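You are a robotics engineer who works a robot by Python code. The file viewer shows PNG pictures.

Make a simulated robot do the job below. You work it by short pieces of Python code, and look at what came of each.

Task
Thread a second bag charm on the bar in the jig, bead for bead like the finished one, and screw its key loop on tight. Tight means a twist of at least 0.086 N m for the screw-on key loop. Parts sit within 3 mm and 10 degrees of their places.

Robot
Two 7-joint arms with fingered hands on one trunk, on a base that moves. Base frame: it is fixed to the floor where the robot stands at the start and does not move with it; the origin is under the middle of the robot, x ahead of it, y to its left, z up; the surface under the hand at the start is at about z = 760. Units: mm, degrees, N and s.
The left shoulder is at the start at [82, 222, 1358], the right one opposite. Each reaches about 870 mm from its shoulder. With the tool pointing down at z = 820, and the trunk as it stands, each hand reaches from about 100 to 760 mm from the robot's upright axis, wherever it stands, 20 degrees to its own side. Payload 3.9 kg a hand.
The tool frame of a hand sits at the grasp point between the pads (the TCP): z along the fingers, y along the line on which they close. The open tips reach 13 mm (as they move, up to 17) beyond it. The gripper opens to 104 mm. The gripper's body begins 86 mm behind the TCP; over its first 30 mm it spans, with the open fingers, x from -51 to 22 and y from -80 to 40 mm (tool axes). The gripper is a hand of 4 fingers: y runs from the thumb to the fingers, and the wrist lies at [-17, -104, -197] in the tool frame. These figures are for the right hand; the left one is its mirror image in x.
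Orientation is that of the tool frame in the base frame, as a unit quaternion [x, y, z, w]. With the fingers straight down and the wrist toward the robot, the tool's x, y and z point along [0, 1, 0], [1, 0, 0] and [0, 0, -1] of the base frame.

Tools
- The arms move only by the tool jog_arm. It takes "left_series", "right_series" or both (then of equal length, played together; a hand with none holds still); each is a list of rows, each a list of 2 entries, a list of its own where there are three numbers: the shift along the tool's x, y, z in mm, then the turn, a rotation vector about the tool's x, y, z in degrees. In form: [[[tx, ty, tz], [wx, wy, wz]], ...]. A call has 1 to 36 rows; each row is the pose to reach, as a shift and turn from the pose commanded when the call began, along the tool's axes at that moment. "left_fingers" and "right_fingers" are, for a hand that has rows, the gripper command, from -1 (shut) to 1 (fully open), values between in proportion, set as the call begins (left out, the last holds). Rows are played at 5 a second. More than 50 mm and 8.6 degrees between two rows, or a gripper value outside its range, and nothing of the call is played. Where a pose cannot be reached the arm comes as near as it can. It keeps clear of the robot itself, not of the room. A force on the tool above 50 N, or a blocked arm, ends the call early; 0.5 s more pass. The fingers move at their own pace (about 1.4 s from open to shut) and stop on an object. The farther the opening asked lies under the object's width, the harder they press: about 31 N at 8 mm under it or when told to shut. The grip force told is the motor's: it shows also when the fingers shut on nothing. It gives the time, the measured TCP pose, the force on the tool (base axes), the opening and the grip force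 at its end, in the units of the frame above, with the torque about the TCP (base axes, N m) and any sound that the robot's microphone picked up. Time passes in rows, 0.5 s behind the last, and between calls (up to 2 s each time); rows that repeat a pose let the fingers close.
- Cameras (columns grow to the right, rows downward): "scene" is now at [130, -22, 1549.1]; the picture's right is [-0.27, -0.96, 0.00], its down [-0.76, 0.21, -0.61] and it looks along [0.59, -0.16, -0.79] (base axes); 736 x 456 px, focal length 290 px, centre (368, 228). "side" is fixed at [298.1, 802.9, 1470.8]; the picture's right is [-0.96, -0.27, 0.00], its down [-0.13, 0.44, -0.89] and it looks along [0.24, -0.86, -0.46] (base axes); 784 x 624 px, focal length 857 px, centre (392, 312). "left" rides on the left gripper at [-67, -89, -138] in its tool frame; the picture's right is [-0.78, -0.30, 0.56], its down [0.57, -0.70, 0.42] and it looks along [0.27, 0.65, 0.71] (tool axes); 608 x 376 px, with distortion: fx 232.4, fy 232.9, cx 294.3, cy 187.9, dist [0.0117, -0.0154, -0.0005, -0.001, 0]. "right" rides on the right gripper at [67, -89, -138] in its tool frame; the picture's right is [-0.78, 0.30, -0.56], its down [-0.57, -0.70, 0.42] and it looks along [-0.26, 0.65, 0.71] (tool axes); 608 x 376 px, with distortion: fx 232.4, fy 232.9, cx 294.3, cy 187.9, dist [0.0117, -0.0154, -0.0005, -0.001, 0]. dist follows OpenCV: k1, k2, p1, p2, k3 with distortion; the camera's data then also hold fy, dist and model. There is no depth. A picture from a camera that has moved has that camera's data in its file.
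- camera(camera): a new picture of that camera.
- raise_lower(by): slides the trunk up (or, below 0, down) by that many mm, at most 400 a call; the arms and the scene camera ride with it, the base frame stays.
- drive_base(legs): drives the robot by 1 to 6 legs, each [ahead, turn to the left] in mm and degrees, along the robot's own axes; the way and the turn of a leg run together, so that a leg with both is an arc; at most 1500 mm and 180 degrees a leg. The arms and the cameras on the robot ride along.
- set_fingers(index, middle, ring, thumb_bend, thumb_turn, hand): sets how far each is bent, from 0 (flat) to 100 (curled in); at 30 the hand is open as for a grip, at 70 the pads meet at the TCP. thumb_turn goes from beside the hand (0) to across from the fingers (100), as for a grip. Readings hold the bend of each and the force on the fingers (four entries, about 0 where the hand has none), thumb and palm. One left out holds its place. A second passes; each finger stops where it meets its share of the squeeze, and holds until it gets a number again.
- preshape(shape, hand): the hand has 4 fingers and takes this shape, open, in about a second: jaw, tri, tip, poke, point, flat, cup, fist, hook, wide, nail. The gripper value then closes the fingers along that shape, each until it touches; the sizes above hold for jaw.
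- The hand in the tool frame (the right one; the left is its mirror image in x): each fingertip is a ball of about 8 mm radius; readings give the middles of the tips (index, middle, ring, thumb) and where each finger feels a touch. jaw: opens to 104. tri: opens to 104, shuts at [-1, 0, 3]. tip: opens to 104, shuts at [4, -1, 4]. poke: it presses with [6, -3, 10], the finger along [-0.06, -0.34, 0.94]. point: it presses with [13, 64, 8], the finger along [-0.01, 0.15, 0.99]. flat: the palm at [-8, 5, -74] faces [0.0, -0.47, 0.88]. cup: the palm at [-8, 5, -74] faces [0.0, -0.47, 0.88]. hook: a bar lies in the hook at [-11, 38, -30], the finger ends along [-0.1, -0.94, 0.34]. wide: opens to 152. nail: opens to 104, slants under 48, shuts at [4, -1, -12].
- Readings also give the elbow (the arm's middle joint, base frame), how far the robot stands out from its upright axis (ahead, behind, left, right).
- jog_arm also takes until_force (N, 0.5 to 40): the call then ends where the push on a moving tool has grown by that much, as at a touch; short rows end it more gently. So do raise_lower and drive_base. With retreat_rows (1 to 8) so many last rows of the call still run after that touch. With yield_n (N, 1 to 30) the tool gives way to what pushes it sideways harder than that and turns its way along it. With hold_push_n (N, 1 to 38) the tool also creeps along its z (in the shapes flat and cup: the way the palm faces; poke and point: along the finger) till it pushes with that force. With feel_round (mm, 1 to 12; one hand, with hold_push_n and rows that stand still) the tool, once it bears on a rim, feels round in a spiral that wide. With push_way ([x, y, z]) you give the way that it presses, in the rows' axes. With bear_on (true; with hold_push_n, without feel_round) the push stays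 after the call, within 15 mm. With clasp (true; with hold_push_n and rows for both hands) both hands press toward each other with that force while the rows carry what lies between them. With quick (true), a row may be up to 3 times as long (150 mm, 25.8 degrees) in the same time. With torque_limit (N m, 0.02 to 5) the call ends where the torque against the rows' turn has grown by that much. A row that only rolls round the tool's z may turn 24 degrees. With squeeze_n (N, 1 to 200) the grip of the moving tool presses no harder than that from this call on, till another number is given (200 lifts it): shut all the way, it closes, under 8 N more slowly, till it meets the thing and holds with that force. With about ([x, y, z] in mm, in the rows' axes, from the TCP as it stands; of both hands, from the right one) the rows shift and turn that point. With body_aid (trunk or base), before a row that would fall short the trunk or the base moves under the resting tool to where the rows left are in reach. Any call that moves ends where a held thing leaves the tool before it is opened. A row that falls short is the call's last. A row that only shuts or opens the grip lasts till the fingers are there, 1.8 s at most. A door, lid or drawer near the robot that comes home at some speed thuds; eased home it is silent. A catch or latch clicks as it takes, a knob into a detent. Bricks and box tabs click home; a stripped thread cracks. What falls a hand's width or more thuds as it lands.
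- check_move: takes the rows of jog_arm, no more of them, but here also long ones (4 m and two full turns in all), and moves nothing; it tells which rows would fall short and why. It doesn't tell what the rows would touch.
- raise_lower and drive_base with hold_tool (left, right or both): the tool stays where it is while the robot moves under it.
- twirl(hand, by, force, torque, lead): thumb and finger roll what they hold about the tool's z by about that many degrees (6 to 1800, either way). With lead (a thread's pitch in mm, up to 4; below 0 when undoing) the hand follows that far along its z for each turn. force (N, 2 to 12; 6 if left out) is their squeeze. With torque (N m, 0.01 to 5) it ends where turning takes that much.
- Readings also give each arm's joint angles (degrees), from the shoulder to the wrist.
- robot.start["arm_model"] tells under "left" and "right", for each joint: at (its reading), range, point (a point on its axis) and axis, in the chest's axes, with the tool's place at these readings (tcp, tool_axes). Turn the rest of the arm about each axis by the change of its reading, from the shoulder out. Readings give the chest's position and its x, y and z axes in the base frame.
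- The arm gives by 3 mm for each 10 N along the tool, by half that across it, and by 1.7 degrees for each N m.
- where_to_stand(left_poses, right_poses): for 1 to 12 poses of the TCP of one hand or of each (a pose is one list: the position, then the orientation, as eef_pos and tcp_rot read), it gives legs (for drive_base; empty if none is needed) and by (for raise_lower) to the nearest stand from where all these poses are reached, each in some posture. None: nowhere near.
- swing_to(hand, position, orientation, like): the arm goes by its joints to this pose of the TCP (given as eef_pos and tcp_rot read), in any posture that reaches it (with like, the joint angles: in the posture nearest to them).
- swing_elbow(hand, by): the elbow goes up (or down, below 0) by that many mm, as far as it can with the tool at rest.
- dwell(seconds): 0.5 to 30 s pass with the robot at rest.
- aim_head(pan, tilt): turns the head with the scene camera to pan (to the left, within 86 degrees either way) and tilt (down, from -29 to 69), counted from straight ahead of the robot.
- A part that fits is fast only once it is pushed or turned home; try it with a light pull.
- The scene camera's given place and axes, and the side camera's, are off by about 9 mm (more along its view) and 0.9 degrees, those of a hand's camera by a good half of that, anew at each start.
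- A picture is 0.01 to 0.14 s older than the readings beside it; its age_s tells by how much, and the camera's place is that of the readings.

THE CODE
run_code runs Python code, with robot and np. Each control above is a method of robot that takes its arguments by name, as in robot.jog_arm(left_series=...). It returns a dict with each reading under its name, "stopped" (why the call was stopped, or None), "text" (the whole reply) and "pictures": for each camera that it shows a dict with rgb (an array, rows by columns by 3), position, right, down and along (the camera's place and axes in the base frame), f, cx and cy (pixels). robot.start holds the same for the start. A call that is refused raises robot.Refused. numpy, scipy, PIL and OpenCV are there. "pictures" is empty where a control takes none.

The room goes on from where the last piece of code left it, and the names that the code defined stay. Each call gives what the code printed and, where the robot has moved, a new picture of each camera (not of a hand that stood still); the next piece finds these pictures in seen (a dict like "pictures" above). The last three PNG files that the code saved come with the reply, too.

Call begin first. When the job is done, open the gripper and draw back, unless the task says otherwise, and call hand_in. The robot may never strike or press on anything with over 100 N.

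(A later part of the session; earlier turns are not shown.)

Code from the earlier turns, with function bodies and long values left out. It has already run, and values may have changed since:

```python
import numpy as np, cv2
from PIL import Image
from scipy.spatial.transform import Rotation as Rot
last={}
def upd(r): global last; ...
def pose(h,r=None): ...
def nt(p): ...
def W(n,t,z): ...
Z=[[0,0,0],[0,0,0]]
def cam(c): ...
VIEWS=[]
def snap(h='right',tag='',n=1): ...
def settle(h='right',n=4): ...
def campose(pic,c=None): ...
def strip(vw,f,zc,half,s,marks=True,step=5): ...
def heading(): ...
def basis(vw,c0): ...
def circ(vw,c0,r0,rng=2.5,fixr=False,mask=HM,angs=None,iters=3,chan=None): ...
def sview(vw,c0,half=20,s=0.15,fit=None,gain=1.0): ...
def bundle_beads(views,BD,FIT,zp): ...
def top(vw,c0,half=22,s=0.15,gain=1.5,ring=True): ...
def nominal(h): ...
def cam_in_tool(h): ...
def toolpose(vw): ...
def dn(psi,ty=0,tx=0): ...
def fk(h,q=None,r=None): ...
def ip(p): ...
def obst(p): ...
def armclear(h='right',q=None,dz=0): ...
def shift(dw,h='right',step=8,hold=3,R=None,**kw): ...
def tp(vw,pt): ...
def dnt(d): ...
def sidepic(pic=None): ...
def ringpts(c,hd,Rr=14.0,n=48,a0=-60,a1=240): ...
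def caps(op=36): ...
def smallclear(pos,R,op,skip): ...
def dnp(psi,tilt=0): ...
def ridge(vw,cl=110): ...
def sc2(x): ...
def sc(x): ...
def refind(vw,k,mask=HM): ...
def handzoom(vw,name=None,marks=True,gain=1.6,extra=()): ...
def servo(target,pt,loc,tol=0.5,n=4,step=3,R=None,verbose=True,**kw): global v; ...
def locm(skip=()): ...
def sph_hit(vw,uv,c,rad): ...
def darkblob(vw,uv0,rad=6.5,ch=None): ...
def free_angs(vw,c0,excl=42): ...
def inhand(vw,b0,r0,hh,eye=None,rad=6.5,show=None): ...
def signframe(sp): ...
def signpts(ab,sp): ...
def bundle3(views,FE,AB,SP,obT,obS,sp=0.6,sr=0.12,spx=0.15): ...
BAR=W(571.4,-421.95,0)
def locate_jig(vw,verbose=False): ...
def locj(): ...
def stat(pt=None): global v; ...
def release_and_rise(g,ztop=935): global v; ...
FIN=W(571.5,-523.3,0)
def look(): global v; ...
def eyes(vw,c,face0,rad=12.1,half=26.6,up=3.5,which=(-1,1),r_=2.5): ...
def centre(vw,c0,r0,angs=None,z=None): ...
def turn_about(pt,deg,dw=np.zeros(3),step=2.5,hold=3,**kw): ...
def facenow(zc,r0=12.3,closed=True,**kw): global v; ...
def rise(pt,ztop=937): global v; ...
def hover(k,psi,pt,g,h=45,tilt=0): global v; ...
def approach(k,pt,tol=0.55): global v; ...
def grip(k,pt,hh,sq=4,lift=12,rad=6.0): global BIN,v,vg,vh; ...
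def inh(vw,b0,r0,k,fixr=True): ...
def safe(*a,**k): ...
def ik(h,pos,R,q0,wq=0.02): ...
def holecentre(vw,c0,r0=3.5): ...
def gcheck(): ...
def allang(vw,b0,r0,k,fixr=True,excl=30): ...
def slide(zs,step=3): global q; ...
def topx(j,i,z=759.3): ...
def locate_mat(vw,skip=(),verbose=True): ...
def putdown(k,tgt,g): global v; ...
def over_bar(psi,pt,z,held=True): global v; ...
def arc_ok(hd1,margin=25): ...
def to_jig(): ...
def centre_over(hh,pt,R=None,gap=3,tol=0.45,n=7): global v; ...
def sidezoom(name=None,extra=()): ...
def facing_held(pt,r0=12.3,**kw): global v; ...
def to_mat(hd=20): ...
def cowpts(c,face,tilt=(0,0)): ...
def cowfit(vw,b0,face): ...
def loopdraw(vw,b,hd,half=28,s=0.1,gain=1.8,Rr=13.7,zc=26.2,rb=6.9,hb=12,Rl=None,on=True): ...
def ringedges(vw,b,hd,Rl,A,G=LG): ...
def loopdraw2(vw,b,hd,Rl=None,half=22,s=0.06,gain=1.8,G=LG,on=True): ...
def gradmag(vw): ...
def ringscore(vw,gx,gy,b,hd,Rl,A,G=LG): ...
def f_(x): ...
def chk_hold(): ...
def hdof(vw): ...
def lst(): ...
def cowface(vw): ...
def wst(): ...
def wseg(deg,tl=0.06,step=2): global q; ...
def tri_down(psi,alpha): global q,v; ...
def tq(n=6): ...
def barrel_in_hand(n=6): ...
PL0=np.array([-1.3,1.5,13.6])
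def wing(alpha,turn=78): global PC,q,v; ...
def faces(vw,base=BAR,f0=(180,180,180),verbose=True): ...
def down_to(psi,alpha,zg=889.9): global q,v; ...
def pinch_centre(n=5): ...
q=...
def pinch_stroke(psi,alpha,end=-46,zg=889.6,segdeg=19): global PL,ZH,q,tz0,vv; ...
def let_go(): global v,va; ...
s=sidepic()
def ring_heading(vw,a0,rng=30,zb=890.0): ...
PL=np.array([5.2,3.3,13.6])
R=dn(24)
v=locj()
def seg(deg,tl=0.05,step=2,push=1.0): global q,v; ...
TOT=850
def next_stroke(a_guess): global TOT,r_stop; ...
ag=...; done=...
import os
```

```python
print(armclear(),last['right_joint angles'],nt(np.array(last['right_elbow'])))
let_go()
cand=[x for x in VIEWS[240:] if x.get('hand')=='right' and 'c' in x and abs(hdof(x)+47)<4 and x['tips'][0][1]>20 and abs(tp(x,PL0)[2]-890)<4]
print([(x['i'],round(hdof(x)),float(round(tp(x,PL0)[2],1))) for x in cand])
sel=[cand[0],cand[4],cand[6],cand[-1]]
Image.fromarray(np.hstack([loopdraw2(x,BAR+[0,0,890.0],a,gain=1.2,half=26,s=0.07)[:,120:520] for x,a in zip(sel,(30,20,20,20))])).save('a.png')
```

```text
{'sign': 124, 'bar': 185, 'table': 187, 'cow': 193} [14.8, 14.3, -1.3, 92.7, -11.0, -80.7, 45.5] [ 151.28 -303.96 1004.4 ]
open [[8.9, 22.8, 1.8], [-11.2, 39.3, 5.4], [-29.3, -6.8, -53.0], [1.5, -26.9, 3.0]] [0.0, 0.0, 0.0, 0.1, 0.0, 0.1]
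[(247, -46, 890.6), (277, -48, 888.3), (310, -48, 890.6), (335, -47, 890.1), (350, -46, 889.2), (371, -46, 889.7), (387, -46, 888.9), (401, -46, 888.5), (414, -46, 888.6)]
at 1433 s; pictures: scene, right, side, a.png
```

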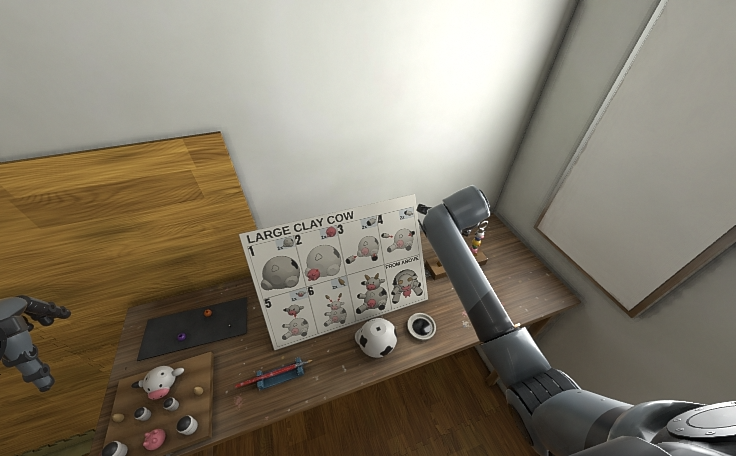

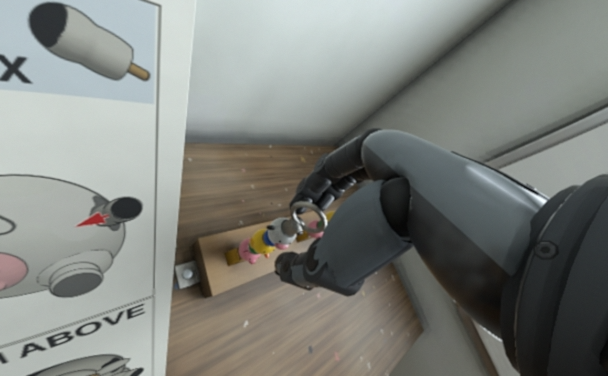

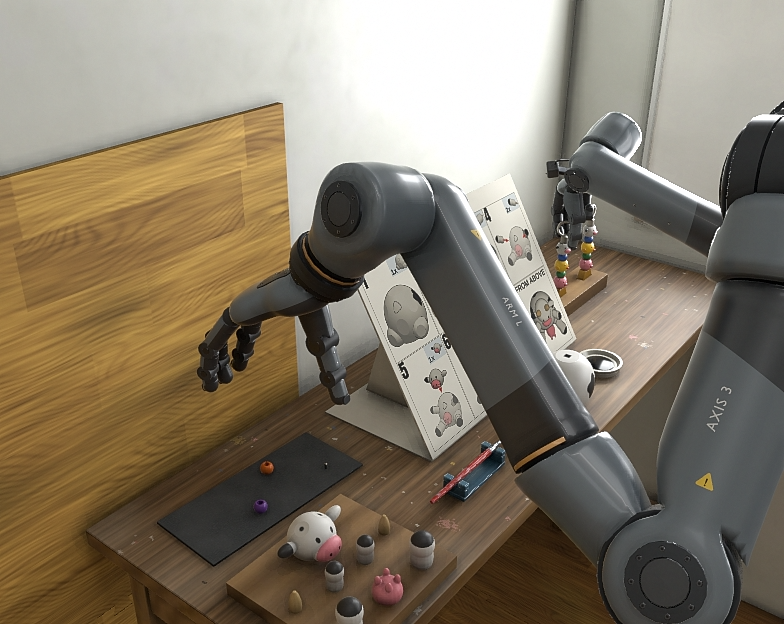

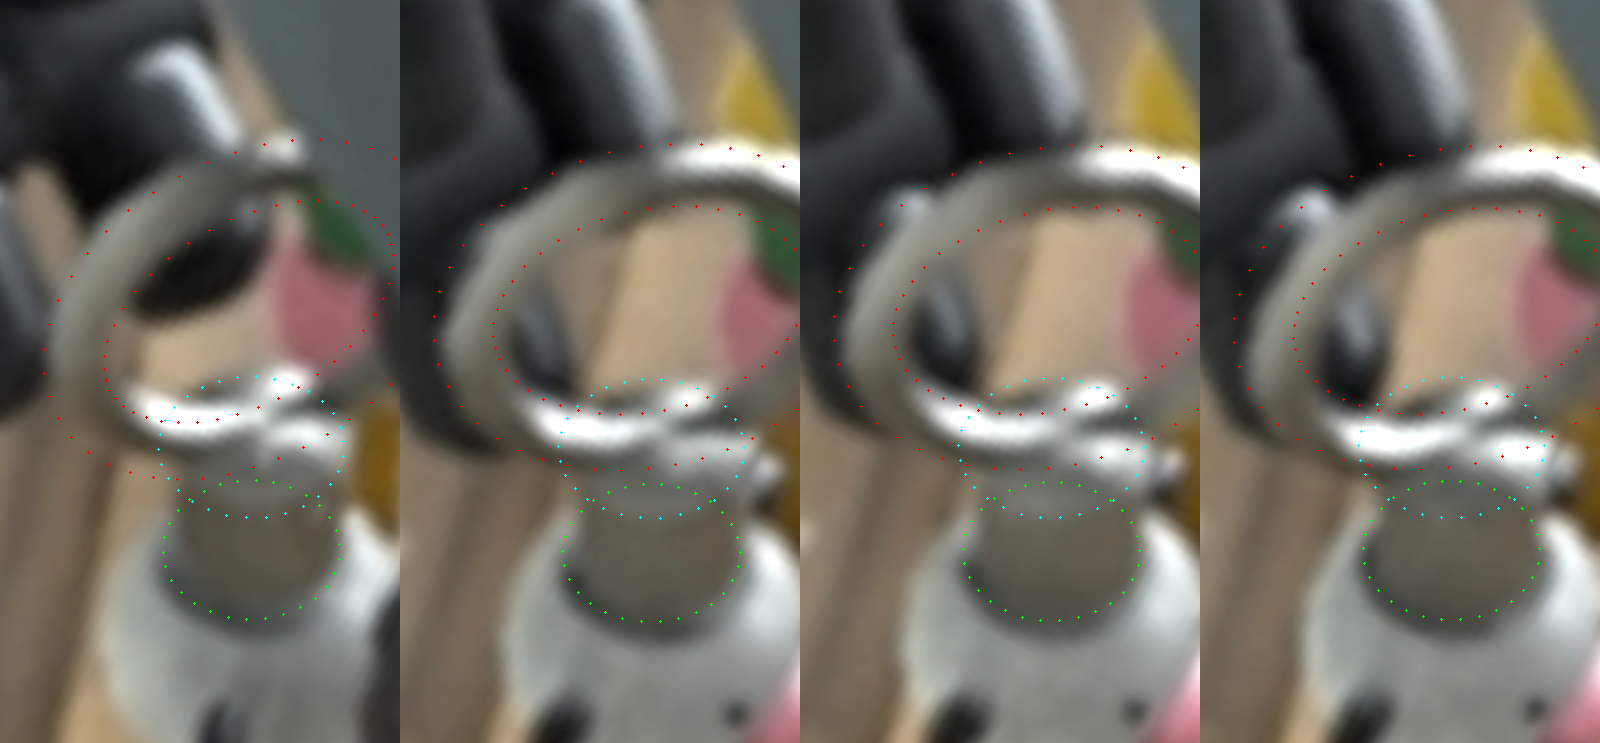

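```python
SND=[]
_upd0=upd
def upd(r):
    for k in r:
        if any(w in k.lower() for w in ('sound','heard','micro')): SND.append((r.get('clock'),k,r[k]));print('SOUND',k,r[k])
    return _upd0(r)
PL=np.array([5.2,3.3,13.6]);rise(PL,950)
R=dn(0);safe(BAR+[0,0,955]-R.apply(PL),R,step=8,astep=4,hold=1,margin=8)
r=upd(robot.swing_elbow(hand='right',by=100));print(r['stopped'],last['right_joint angles'],armclear());v=locj()
import io,contextlib
def quiet(f,*a,**k):
    b=io.StringIO()
    try:
        with contextlib.redirect_stdout(b): return f(*a,**k)
    finally:
        L=b.getvalue().split('\n');print('\n'.join(l[:110] for l in L if l.startswith(('==','SOUND','STOP','  psi')) ));print('   Tz:',[l.split()[1] for l in L if l.startswith('   Tz')])
def next_stroke(a_guess,release=True):
    global TOT
    if release: let_go()
    al=a_guess%180;print('== ring',al)
    psi=min(84,al+180-60) if al<55 else al-58
    pinch_stroke(psi,al,zg=889.8,segdeg=26)
    done=hdof(v)>-43
    TOT+=psi-hdof(v)-8
    return done,(al-(psi-hdof(v))+8)%180
TOT=1030
done,ag=quiet(next_stroke,21,False);print(done,ag,TOT)
for i in range(3):
    if done: break
    done,ag=quiet(next_stroke,ag);print(done,ag,TOT)
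```

```text
risen [ -0.43   0.48 950.6 ]
None [14.9, 60.2, -17.4, 104.1, 48.1, -61.4, 23.3] {'rwall': 161, 'sign': 201, 'fin': 218, 'back': 225}
== ring 21
  psi 58 off [  0.5  -0.3 889.3] F [-0.24, -0.15, 1.34] ff 4.7 4.3 
  psi 32 off [ -0.1  -0.6 889.4] F [0.16, 0.37, 1.63] ff 4.6 4.3 
  psi 6 off [ -0.2  -0.7 889.1] F [0.13, 0.13, 0.96] ff 4.4 4.4 
  psi -20 off [ -0.1  -0.8 889.2] F [0.1, 0.35, 1.23] ff 4.4 4.5 
  psi -46 off [ -1.   -0.5 889.2] F [0.42, 0.42, 1.39] ff 4.2 3.9 
   Tz: ['-0.0012', '-0.0112', '0.0182', '0.0135', '0.014', '-0.0099']
False 78.90886629891492 1152.091133701085
== ring 78.90886629891492
  psi -2 off [ -0.4   1.  890.6] F [0.04, 1.78, 1.17] ff 2.6 2.8 
  psi -24 off [  0.4   0.4 885.8] F [1.08, 2.12, 1.31] ff 2.9 1.6 
STOP stopped in row 4 (right hand): the held thing left the tool; the commanded pose is now the measured one
  psi -28 off [ -0.   -0.  885.7] F None ff 3.1 1.6 stopped in row 4 (right hand): the held thing left the too
   Tz: ['0.0074', '-0.0069', '0.017', '0.0298']
True 38.066870942516516 1192.9331290574835
at 1535 s; pictures: scene, right, side, a.png, b.png
```

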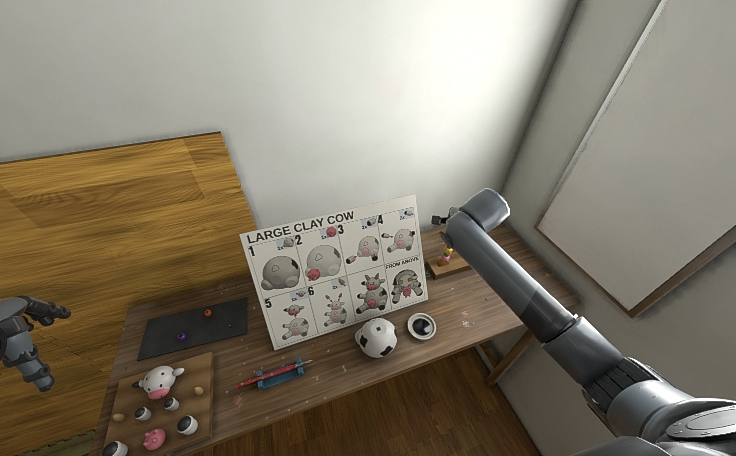

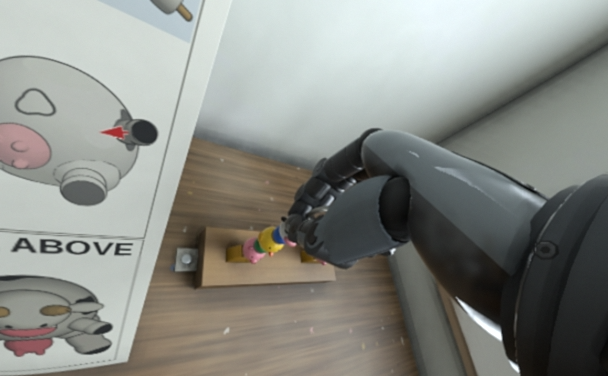

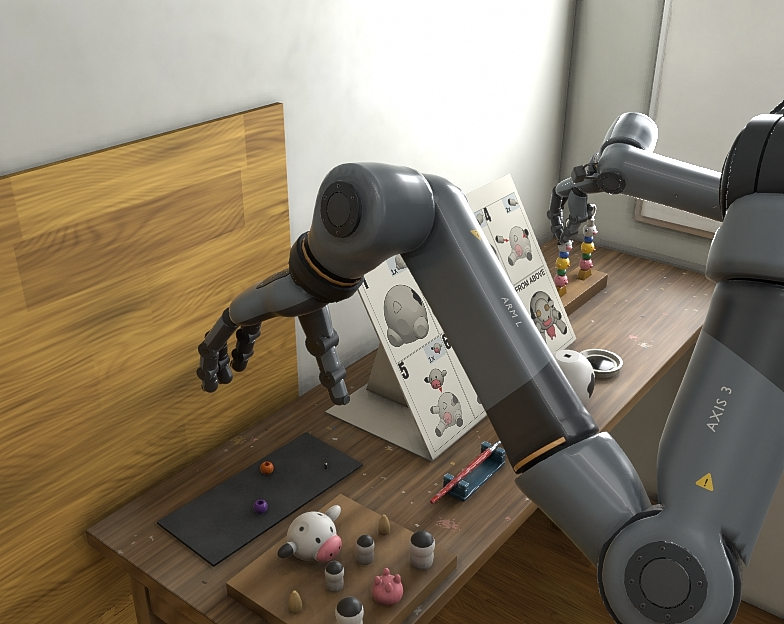

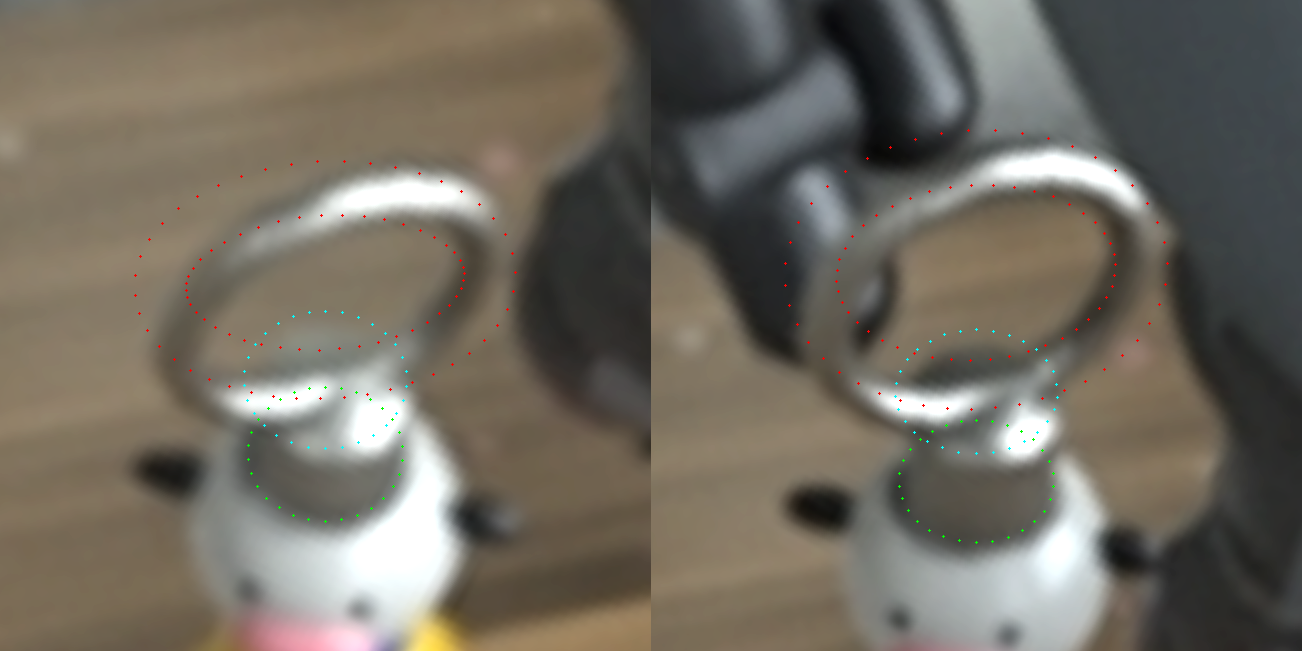

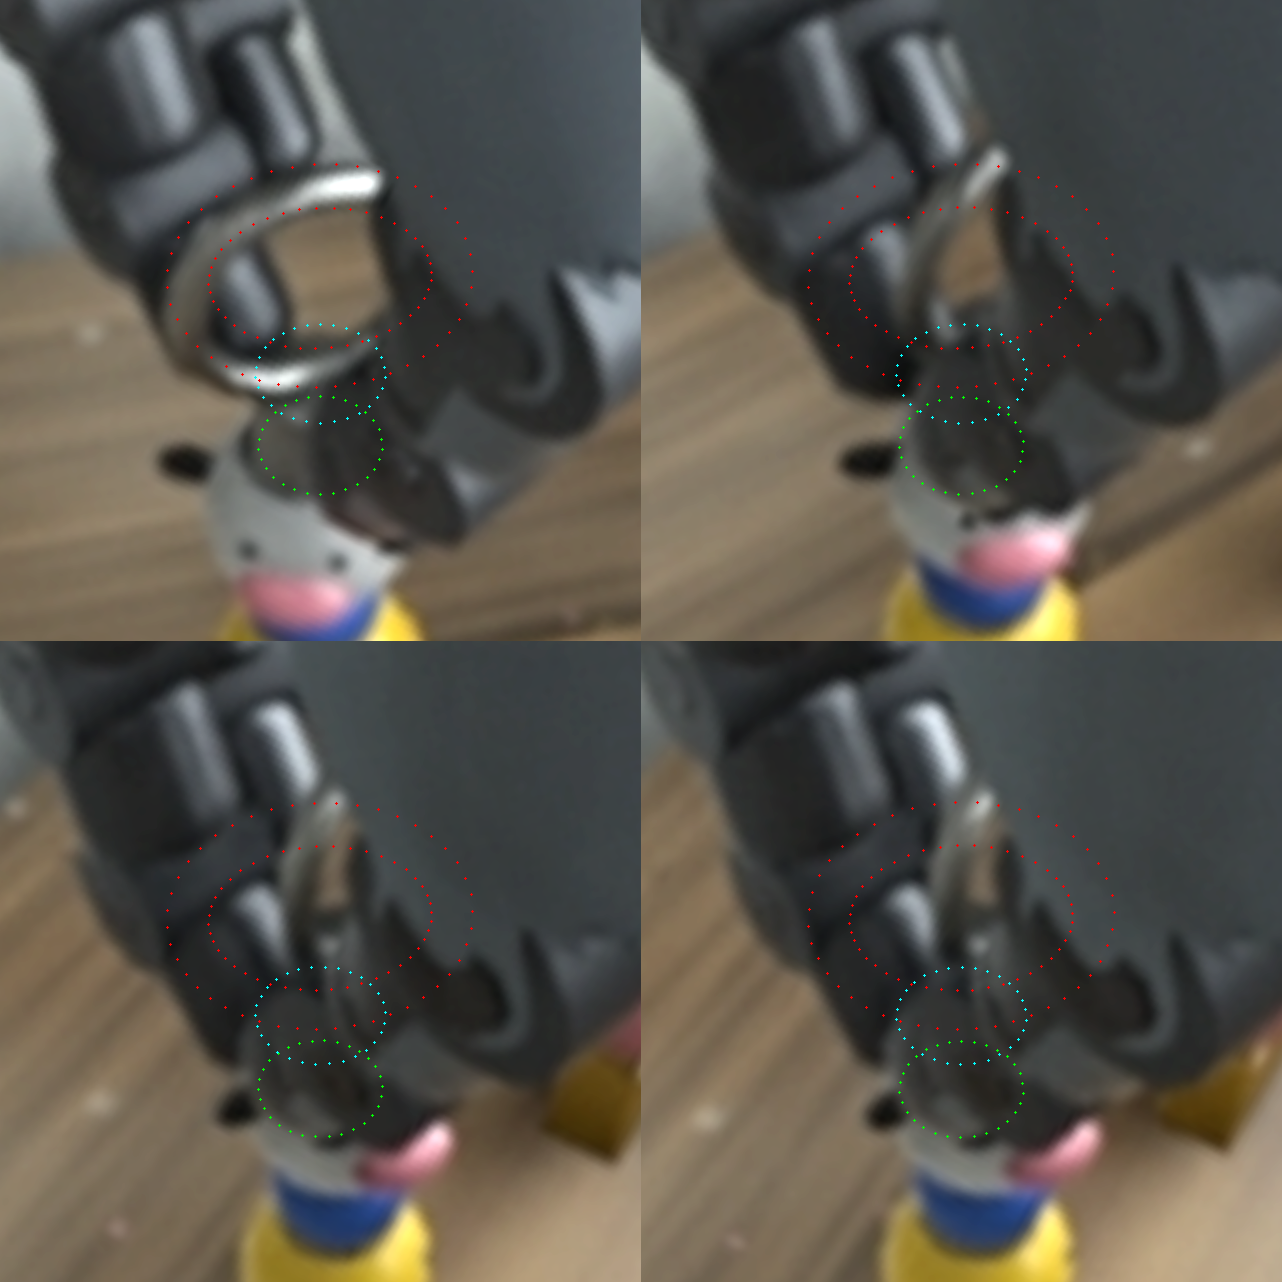

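```python
settle(n=3);F=np.array(last['right_mean force']);print(F,last['right_finger forces'],last['right_fingertips'],last.get('right_touch'))
d=F.copy();d[2]=0;d/=np.linalg.norm(d)
r=shift(d*4+[0,0,2.5],step=0.7);q=lst()
r=shift(d*3+[0,0,2.0],step=0.7);q=lst();v1=v
let_go()
Image.fromarray(np.hstack([loopdraw2(x,BAR+[0,0,890.0],100,gain=1.2,half=32,s=0.1) for x in (v1,v)])).save('a.png');print(SND)
```

```text
[1.11 2.46 0.11] [2.9, 0.0, 0.0, 0.0, 1.4, 0.0] [[8.1, 12.7, 0.0], [-11.2, 39.3, 5.4], [-29.3, -6.8, -53.0], [5.8, 2.6, -0.9]] [[3.6, 12.7, 1.9], None, None, [4.4, 7.0, -6.4]]
off [0.28 3.73] z 887.34 F [0.7, 0.67, -0.04] fingers [1.0, 0.1, 0.0, 0.0, 1.5, 0.0] None
   T [-0.01, 0.0, 0.01] touch [[2.9, 11.1, -3.9], None, None, [1.8, 8.2, -4.4]] []
STOP stopped in row 9 (right hand): the held thing left the tool; the commanded pose is now the measured one
off [-0.02  6.25] z 889.35 F [-0.02, 0.71, -1.21] fingers [0.0, 0.1, 0.1, 0.0, 0.0, 0.0] STOPPED
   T [0.0, 0.0, -0.02] touch None []
open [[8.3, 25.4, 4.1], [-11.2, 39.3, 5.4], [-29.3, -6.8, -53.0], [1.2, -27.3, 3.1]] [0.0, 0.0, 0.0, 0.0, 0.1, 0.1]
[]
at 1545 s; pictures: scene, right, side, a.png
```

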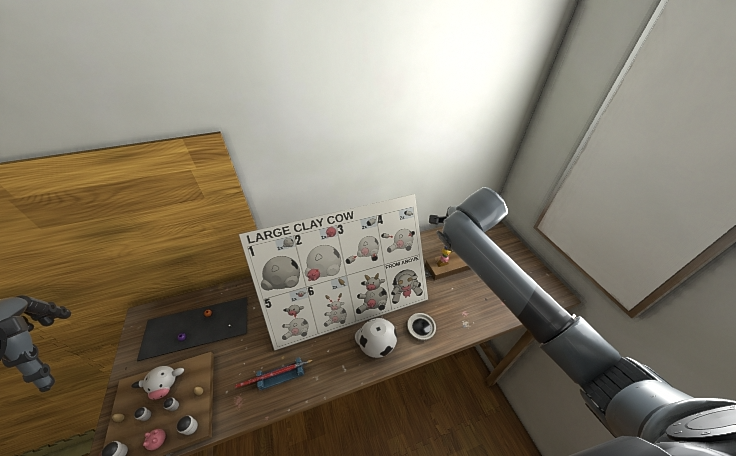

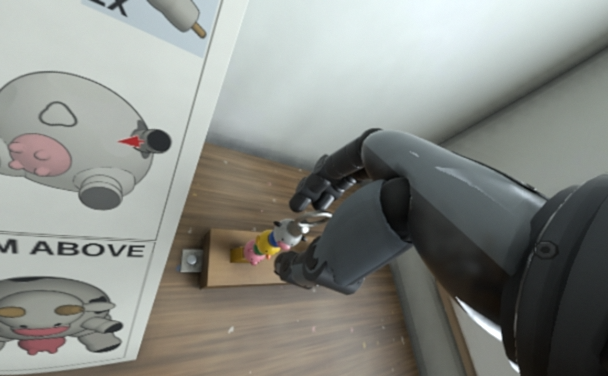

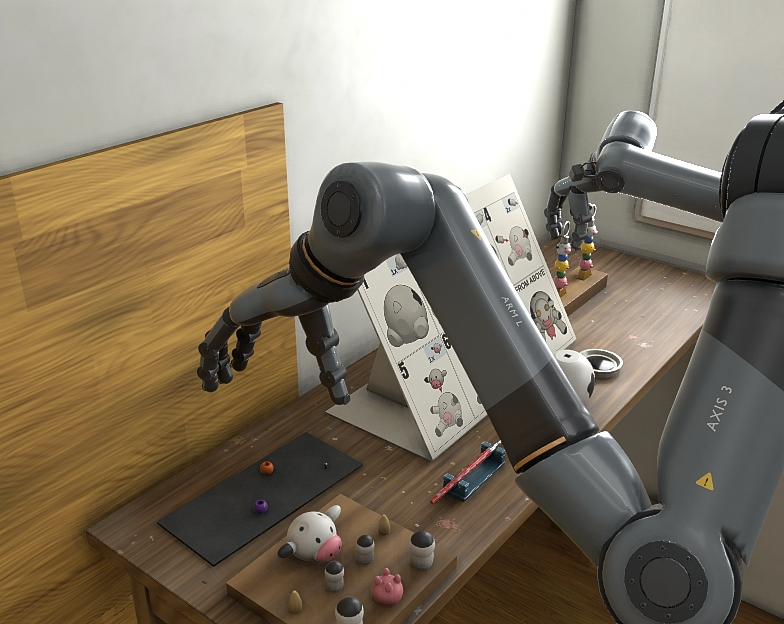

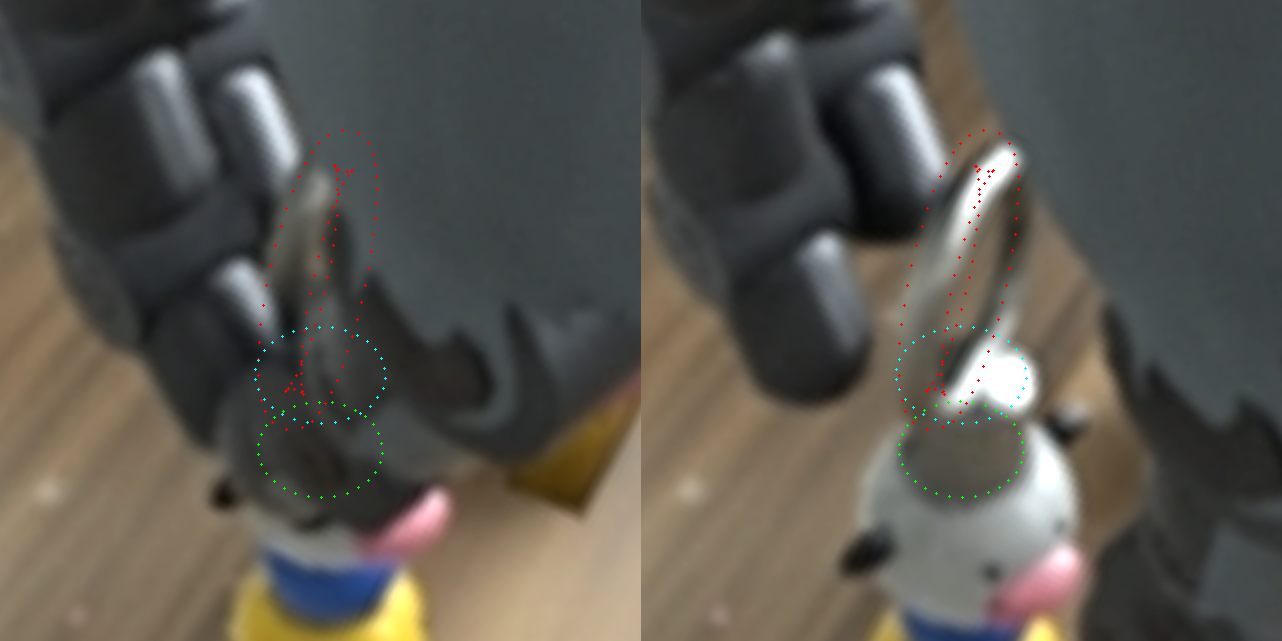

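```python
PL=np.array([5.2,3.3,13.6]);q=tp(v,PL);print(dnt(q-BAR))
shift(np.array([0,0,12.]),step=3,until_force=2);v=locj()
rise(PL,962)
upd(robot.preshape(shape='tri',hand='right'))
upd(robot.jog_arm(right_series=[Z]*12,right_fingers=-0.4));upd(robot.dwell(seconds=2));print(last['right_opening'],last['right_fingertips'],last['right_shape'])
PL=np.array([-1.6,0.9,13.6])
down_to(10,92,zg=889.2)
tz0=tq(24)
```

```text
[ -1.77   6.55 889.48]
risen [ -1.02   1.96 961.93]
30.4 [[9.1, 22.4, 3.8], [-11.0, 23.6, 4.0], [-29.3, -6.8, -53.0], [-0.4, -24.0, 2.7]] tri
{'sign': 46, 'fin': 48, 'bar': -9}
!! goto right err [-0.38 -2.38  1.5 ] 0.29 None
  servo err [-0.2   0.75 -0.95]
{'fin': 147, 'sign': 165, 'rwall': 168, 'bar': 187} [13.6, 44.8, -6.0, 99.9, 47.4, -68.4, 0.7]
  err [ 0.42 -0.68  0.69] [0.0, 0.1, 0.0, 0.1, 0.0, 0.0]
  err [ 0.37 -0.76  0.82] [0.0, 0.0, 0.0, 0.1, 0.0, 0.1]
  err [-0.96 -0.23  0.45] [0.0, 0.0, 0.1, 0.1, 0.0, 0.0]
  err [-0.13  0.09 -0.15] [0.0, 0.0, 0.0, 0.0, 0.1, 0.1]
   Tz -0.0092 +- 0.005 Txy [-0.01 -0.01] F [-0.01 -0.01 -0.08]
at 1581 s; pictures: scene, right, side, a.png
```

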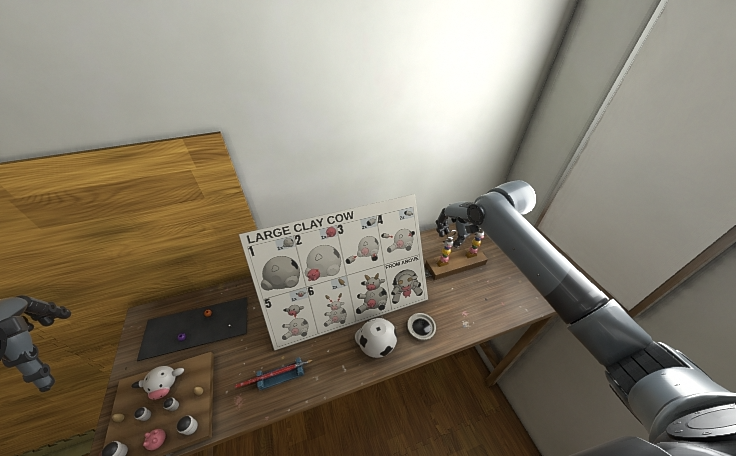

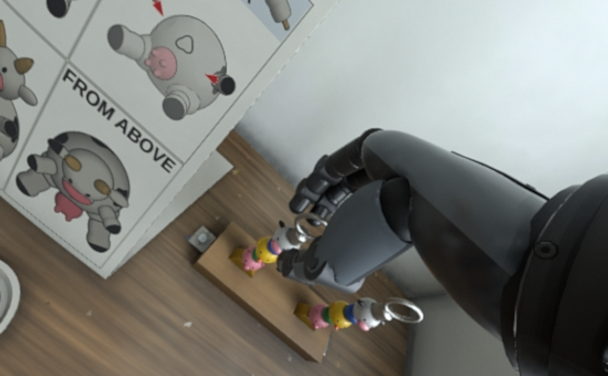

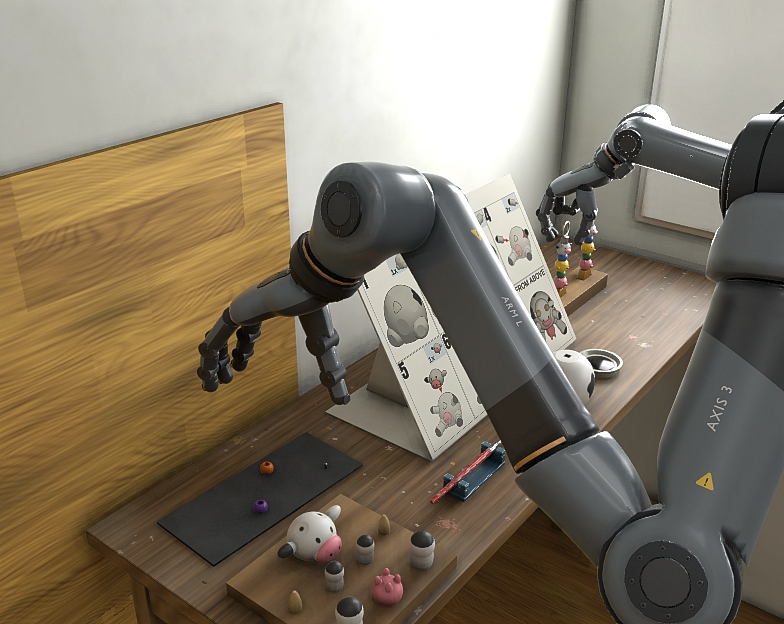

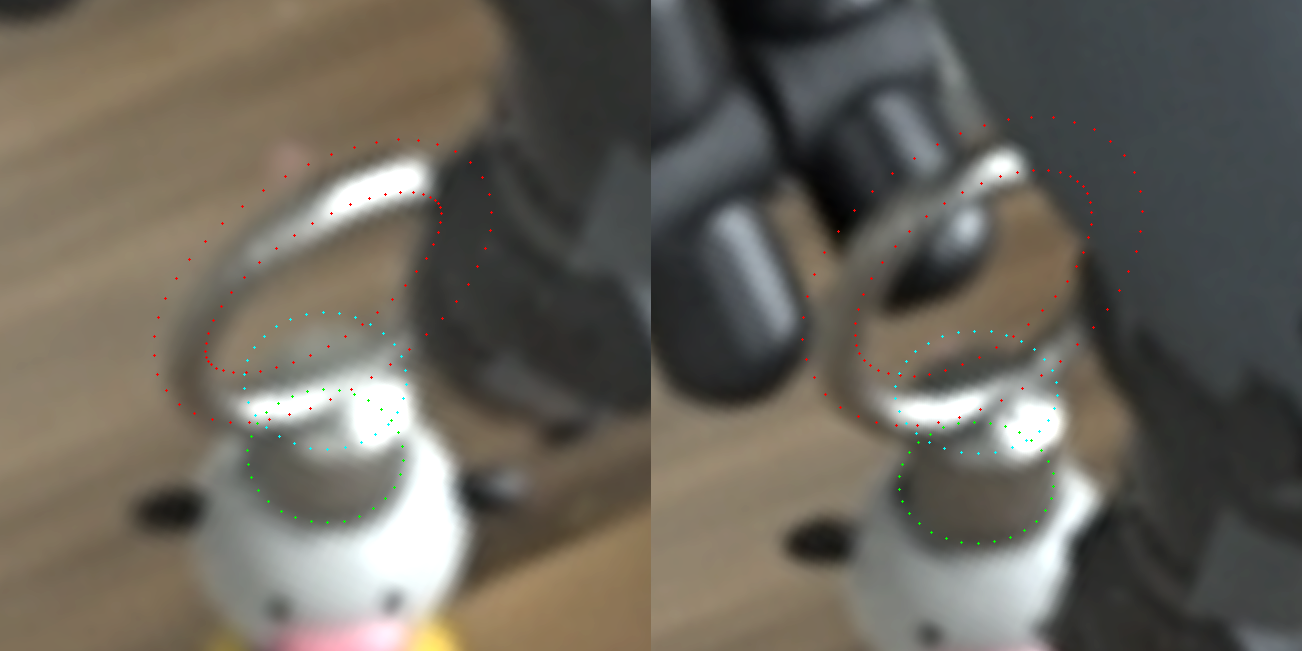

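```python
for i in range(5):
    e=BAR+[0,0,888.6]-tp(v,PL)
    if np.linalg.norm(e[:2])<0.7 and abs(e[2])<0.35: break
    r=shift(e*0.8,step=1,until_force=1.5);v=locj();print('  err',dnt(tp(v,PL)-BAR))
r=upd(robot.jog_arm(right_series=[Z]*10,right_fingers=-1,squeeze_n=6));q=lst();print(last['right_fingertips'])
r=upd(robot.jog_arm(right_series=[Z]*8,right_fingers=-1,squeeze_n=16));q=lst();print(last['right_fingertips'])
PL=np.r_[barrel_in_hand(),13.6];q=tp(v,PL);print(dnt(q-BAR))
for i in range(3):
    e=BAR-q;e[2]=0
    if np.linalg.norm(e)<0.9: break
    shift(e*0.8,step=0.8);q=lst()
tq(8)
Image.fromarray(loopdraw2(v,BAR+[0,0,889.0],92,gain=1.3,half=32,s=0.08)).save('a.png')
```

```text
err [ -0.1    0.05 888.98]
  err [  1.07  -0.22 887.86]
  err [  0.09   0.04 888.48]
off [0.22 0.15] z 888.65 F [0.19, 0.04, 0.02] fingers [2.1, 5.3, 0.1, 0.0, 5.3, 0.1] None
   T [-0.02, 0.0, 0.03] touch [[2.0, 3.2, 2.7], [-6.5, 4.3, 4.2], None, [-1.1, -6.2, 3.1]] []
[[7.1, 8.1, 3.3], [-11.0, 8.0, 4.1], [-29.8, -4.8, -63.1], [0.8, -12.1, 2.4]]
off [0.37 0.05] z 888.51 F [0.16, -0.02, 0.2] fingers [6.8, 14.2, 0.0, 0.1, 14.9, 0.1] None
   T [-0.05, -0.04, -0.01] touch [[3.4, 2.9, 1.7], [-7.7, 4.9, 5.6], None, [-0.6, -6.0, 3.1]] []
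[[7.1, 7.2, 2.6], [-11.6, 8.1, 5.0], [-30.4, -4.8, -63.0], [0.0, -10.6, 2.8]]
   barrel [-2.35  0.87] r 6.86 6
[  0.47  -0.69 888.5 ]
   Tz 0.0119 +- 0.0062 Txy [-0.04 -0.02] F [ 0.26 -0.11  0.09]
at 1596 s; pictures: scene, right, side, a.png
```

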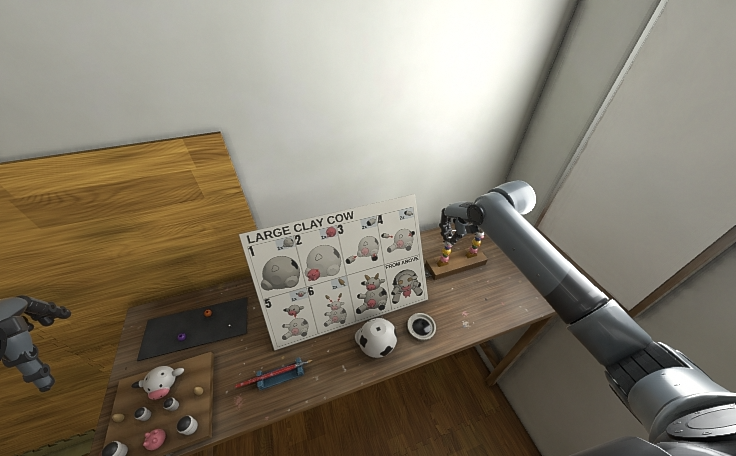

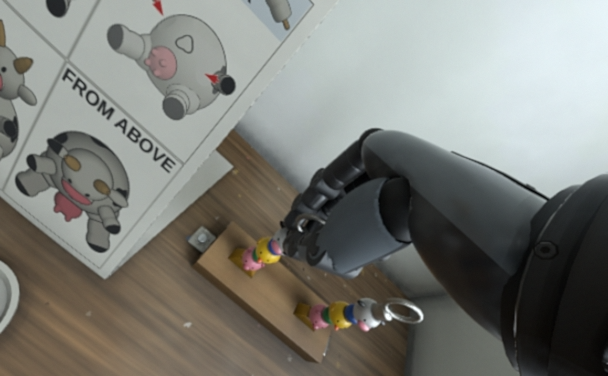

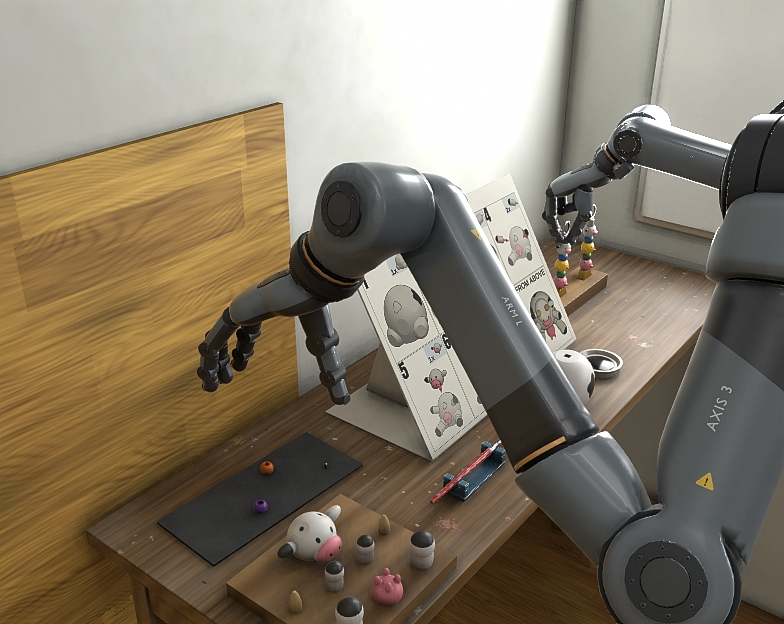

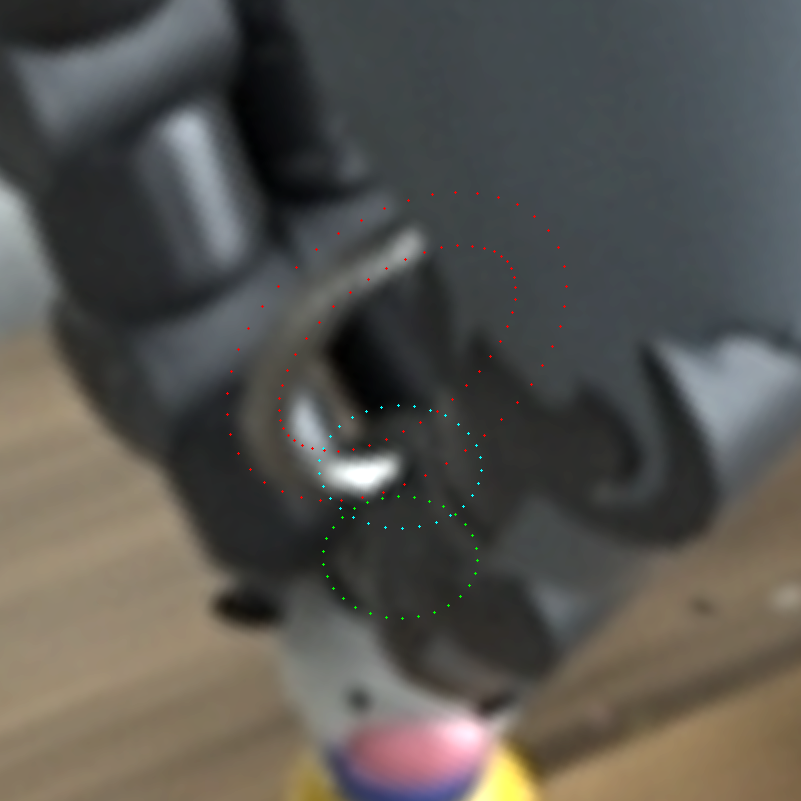

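```python
def tq(n=6,verbose=True):
    T=[];F=[]
    for i in range(n):
        r=upd(robot.dwell(seconds=0.5));T.append(r['right_wrist_torque']);F.append(r['right_mean force'])
    T=np.array(T);F=np.mean(F,0);p,R=pose('right');a=R.apply(PL)/1000
    tz=T.mean(0)[2]-(a[0]*F[1]-a[1]*F[0])
    if verbose: print('   Tz',round(tz,4),'+-',round(0.018/np.sqrt(n),4),'Txy',T.mean(0)[:2].round(3),'F',F.round(2),'ff',last['right_finger forces'][:2],last['right_finger forces'][4],'touch',last.get('right_touch'))
    return tz,F
vv=[v];LOG=[]
for i in range(8):
    r=turn_about(PL,-3,step=1,hold=2)
    v=locj();q=tp(v,PL);vv.append(v);print('psi',round(hdof(v),1),'off',dnt(q-BAR).round(1),r['stopped'])
    tz,F=tq(10);LOG.append((hdof(v),tz))
    if r['stopped'] or tz>0.1 or np.linalg.norm(F[:2])>2.5: break
vs=[vv[0],vv[-1]]
Image.fromarray(np.hstack([loopdraw2(x,BAR+[0,0,889.0],92,gain=1.3,half=32,s=0.09) for x in vs])).save('a.png')
```

```text
psi 7.0 off [ -0.6  -0.4 888.7] None
   Tz 0.0088 +- 0.0057 Txy [-0.04 -0.03] F [ 0.51 -0.14  0.22] ff [6.9, 13.1] 15.2 touch [[3.8, 4.0, 1.4], [-8.0, 5.2, 6.3], None, [-1.0, -4.8, 3.1]]
psi 4.0 off [ -0.6  -0.7 888.3] None
   Tz 0.007 +- 0.0057 Txy [-0.06 -0.04] F [ 0.43 -0.4   0.31] ff [5.6, 15.4] 16.0 touch [[3.1, 3.9, 2.1], [-8.5, 4.8, 7.0], None, [-0.9, -5.1, 2.7]]
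psi 0.9 off [  0.   -0.4 888.9] None
   Tz -0.009 +- 0.0057 Txy [0.06 0.04] F [-1.6   0.67  1.35] ff [15.9, 20.5] 22.2 touch [[6.1, 7.0, 0.7], [-9.7, 11.1, 1.8], None, [-0.6, 3.7, 0.8]]
psi -1.9 off [ -0.9  -0.3 889.2] None
   Tz 0.0023 +- 0.0057 Txy [0.04 0.09] F [-2.88  1.29  0.97] ff [16.3, 27.9] 15.4 touch [[4.9, 7.5, 4.5], [-9.2, 10.3, 5.9], None, [-0.9, 3.9, 0.1]]
at 1621 s; pictures: scene, right, side, a.png
```

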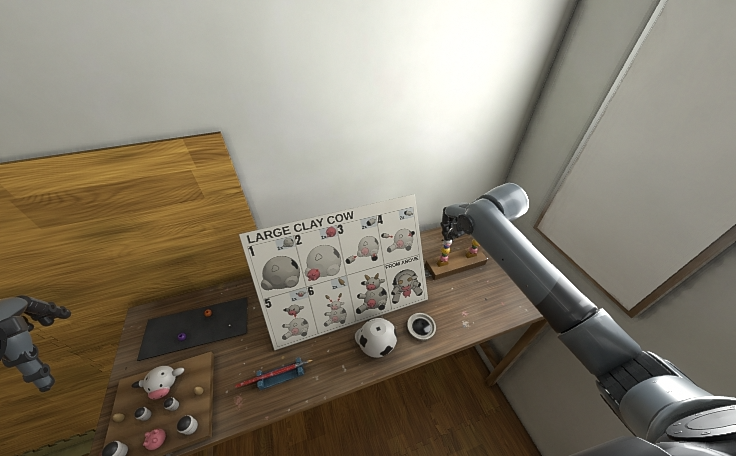

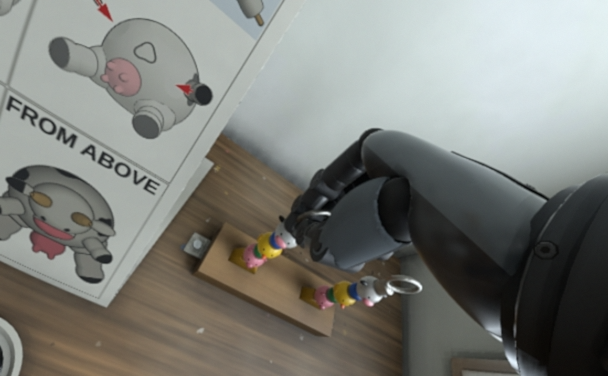

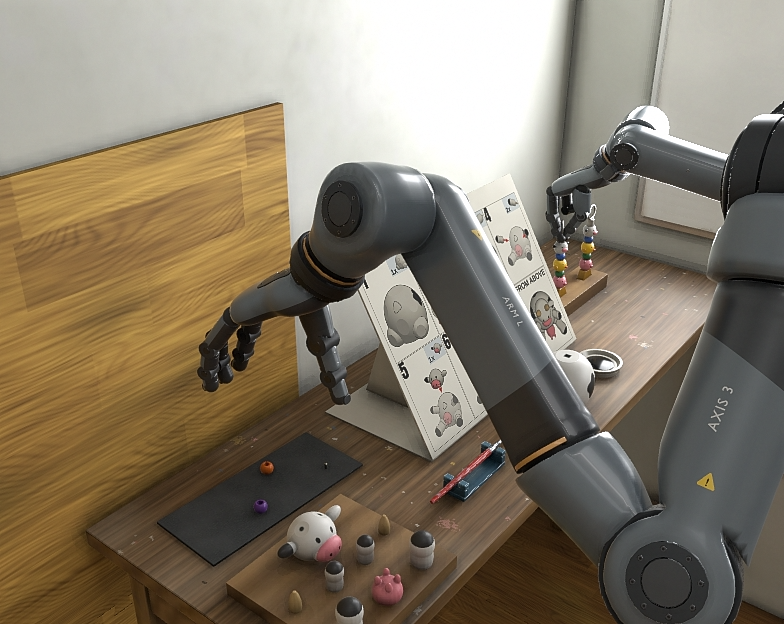

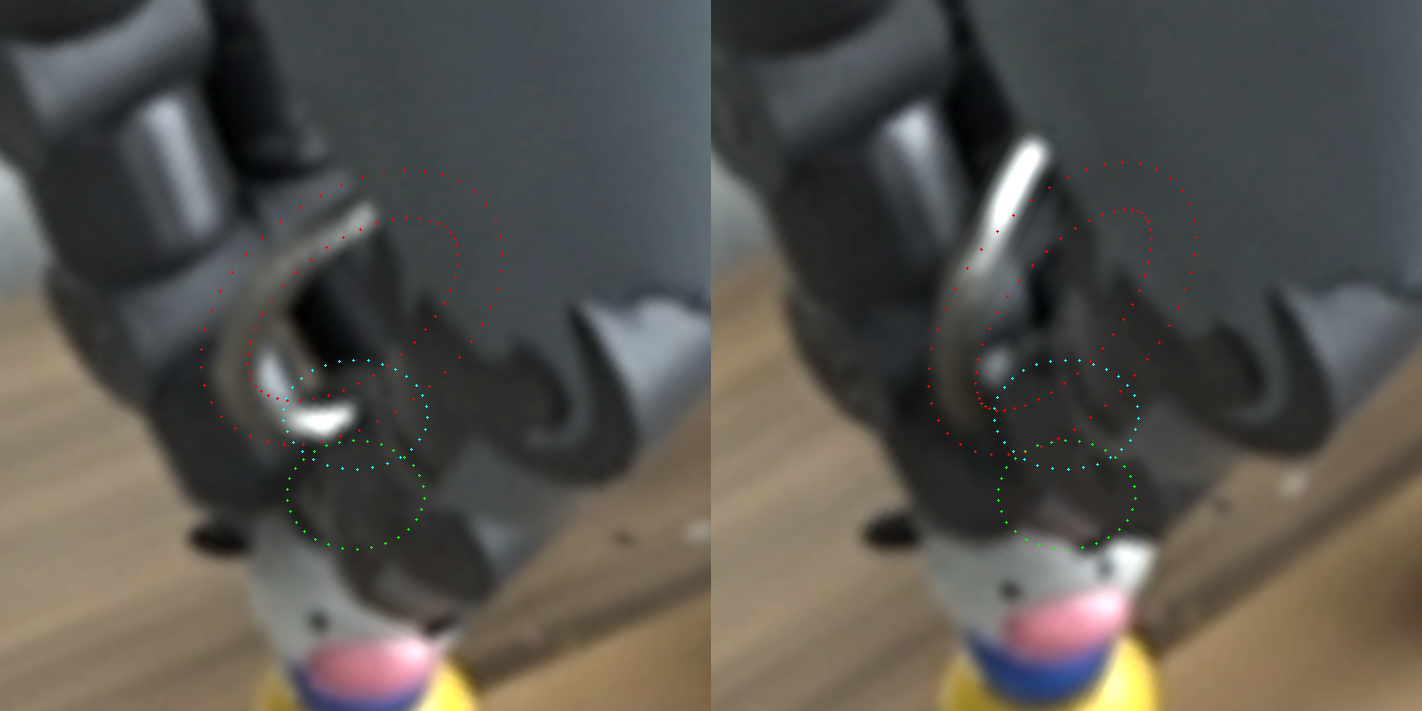

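```python
F=np.array(last['right_mean force']);d=F.copy();d[2]=0;d/=np.linalg.norm(d)
r=shift(d*4,step=0.7);q=lst()
F=np.array(last['right_mean force'])
if np.linalg.norm(F[:2])>0.6:
    d=F.copy();d[2]=0;d/=np.linalg.norm(d);r=shift(d*3,step=0.7);q=lst()
print(last['right_fingertips']);v1=v
upd(robot.jog_arm(right_series=[Z]*10,right_fingers=-0.3,squeeze_n=6));print(last['right_opening'],last['right_finger forces'],last['right_fingertips'])
v=locj();print(ring_heading(v,100,24,889.3),SND)
Image.fromarray(np.hstack([loopdraw2(x,BAR+[0,0,889.3],100,gain=1.3,half=32,s=0.09) for x in (v1,v)])).save('a.png')
```

```text
off [-4.28  0.11] z 889.5 F [-0.48, -0.25, 0.62] fingers [15.8, 26.7, 0.1, 0.1, 13.4, 0.0] None
   T [-0.01, 0.08, -0.02] touch [[4.6, 7.5, 3.9], [-9.7, 10.8, 6.9], None, [-1.4, 4.0, -0.8]] []
[[7.3, 5.5, 2.4], [-10.3, 8.1, 4.4], [-30.4, -3.8, -63.8], [-0.4, 1.9, -1.5]]
39.4 [0.0, 0.0, 0.0, 0.1, 0.1, 0.0] [[8.7, 26.1, 4.2], [-11.3, 25.7, 4.4], [-30.8, -7.1, -53.9], [0.0, -26.5, 2.8]]
124.0 []
at 1626 s; pictures: scene, right, side, a.png
```

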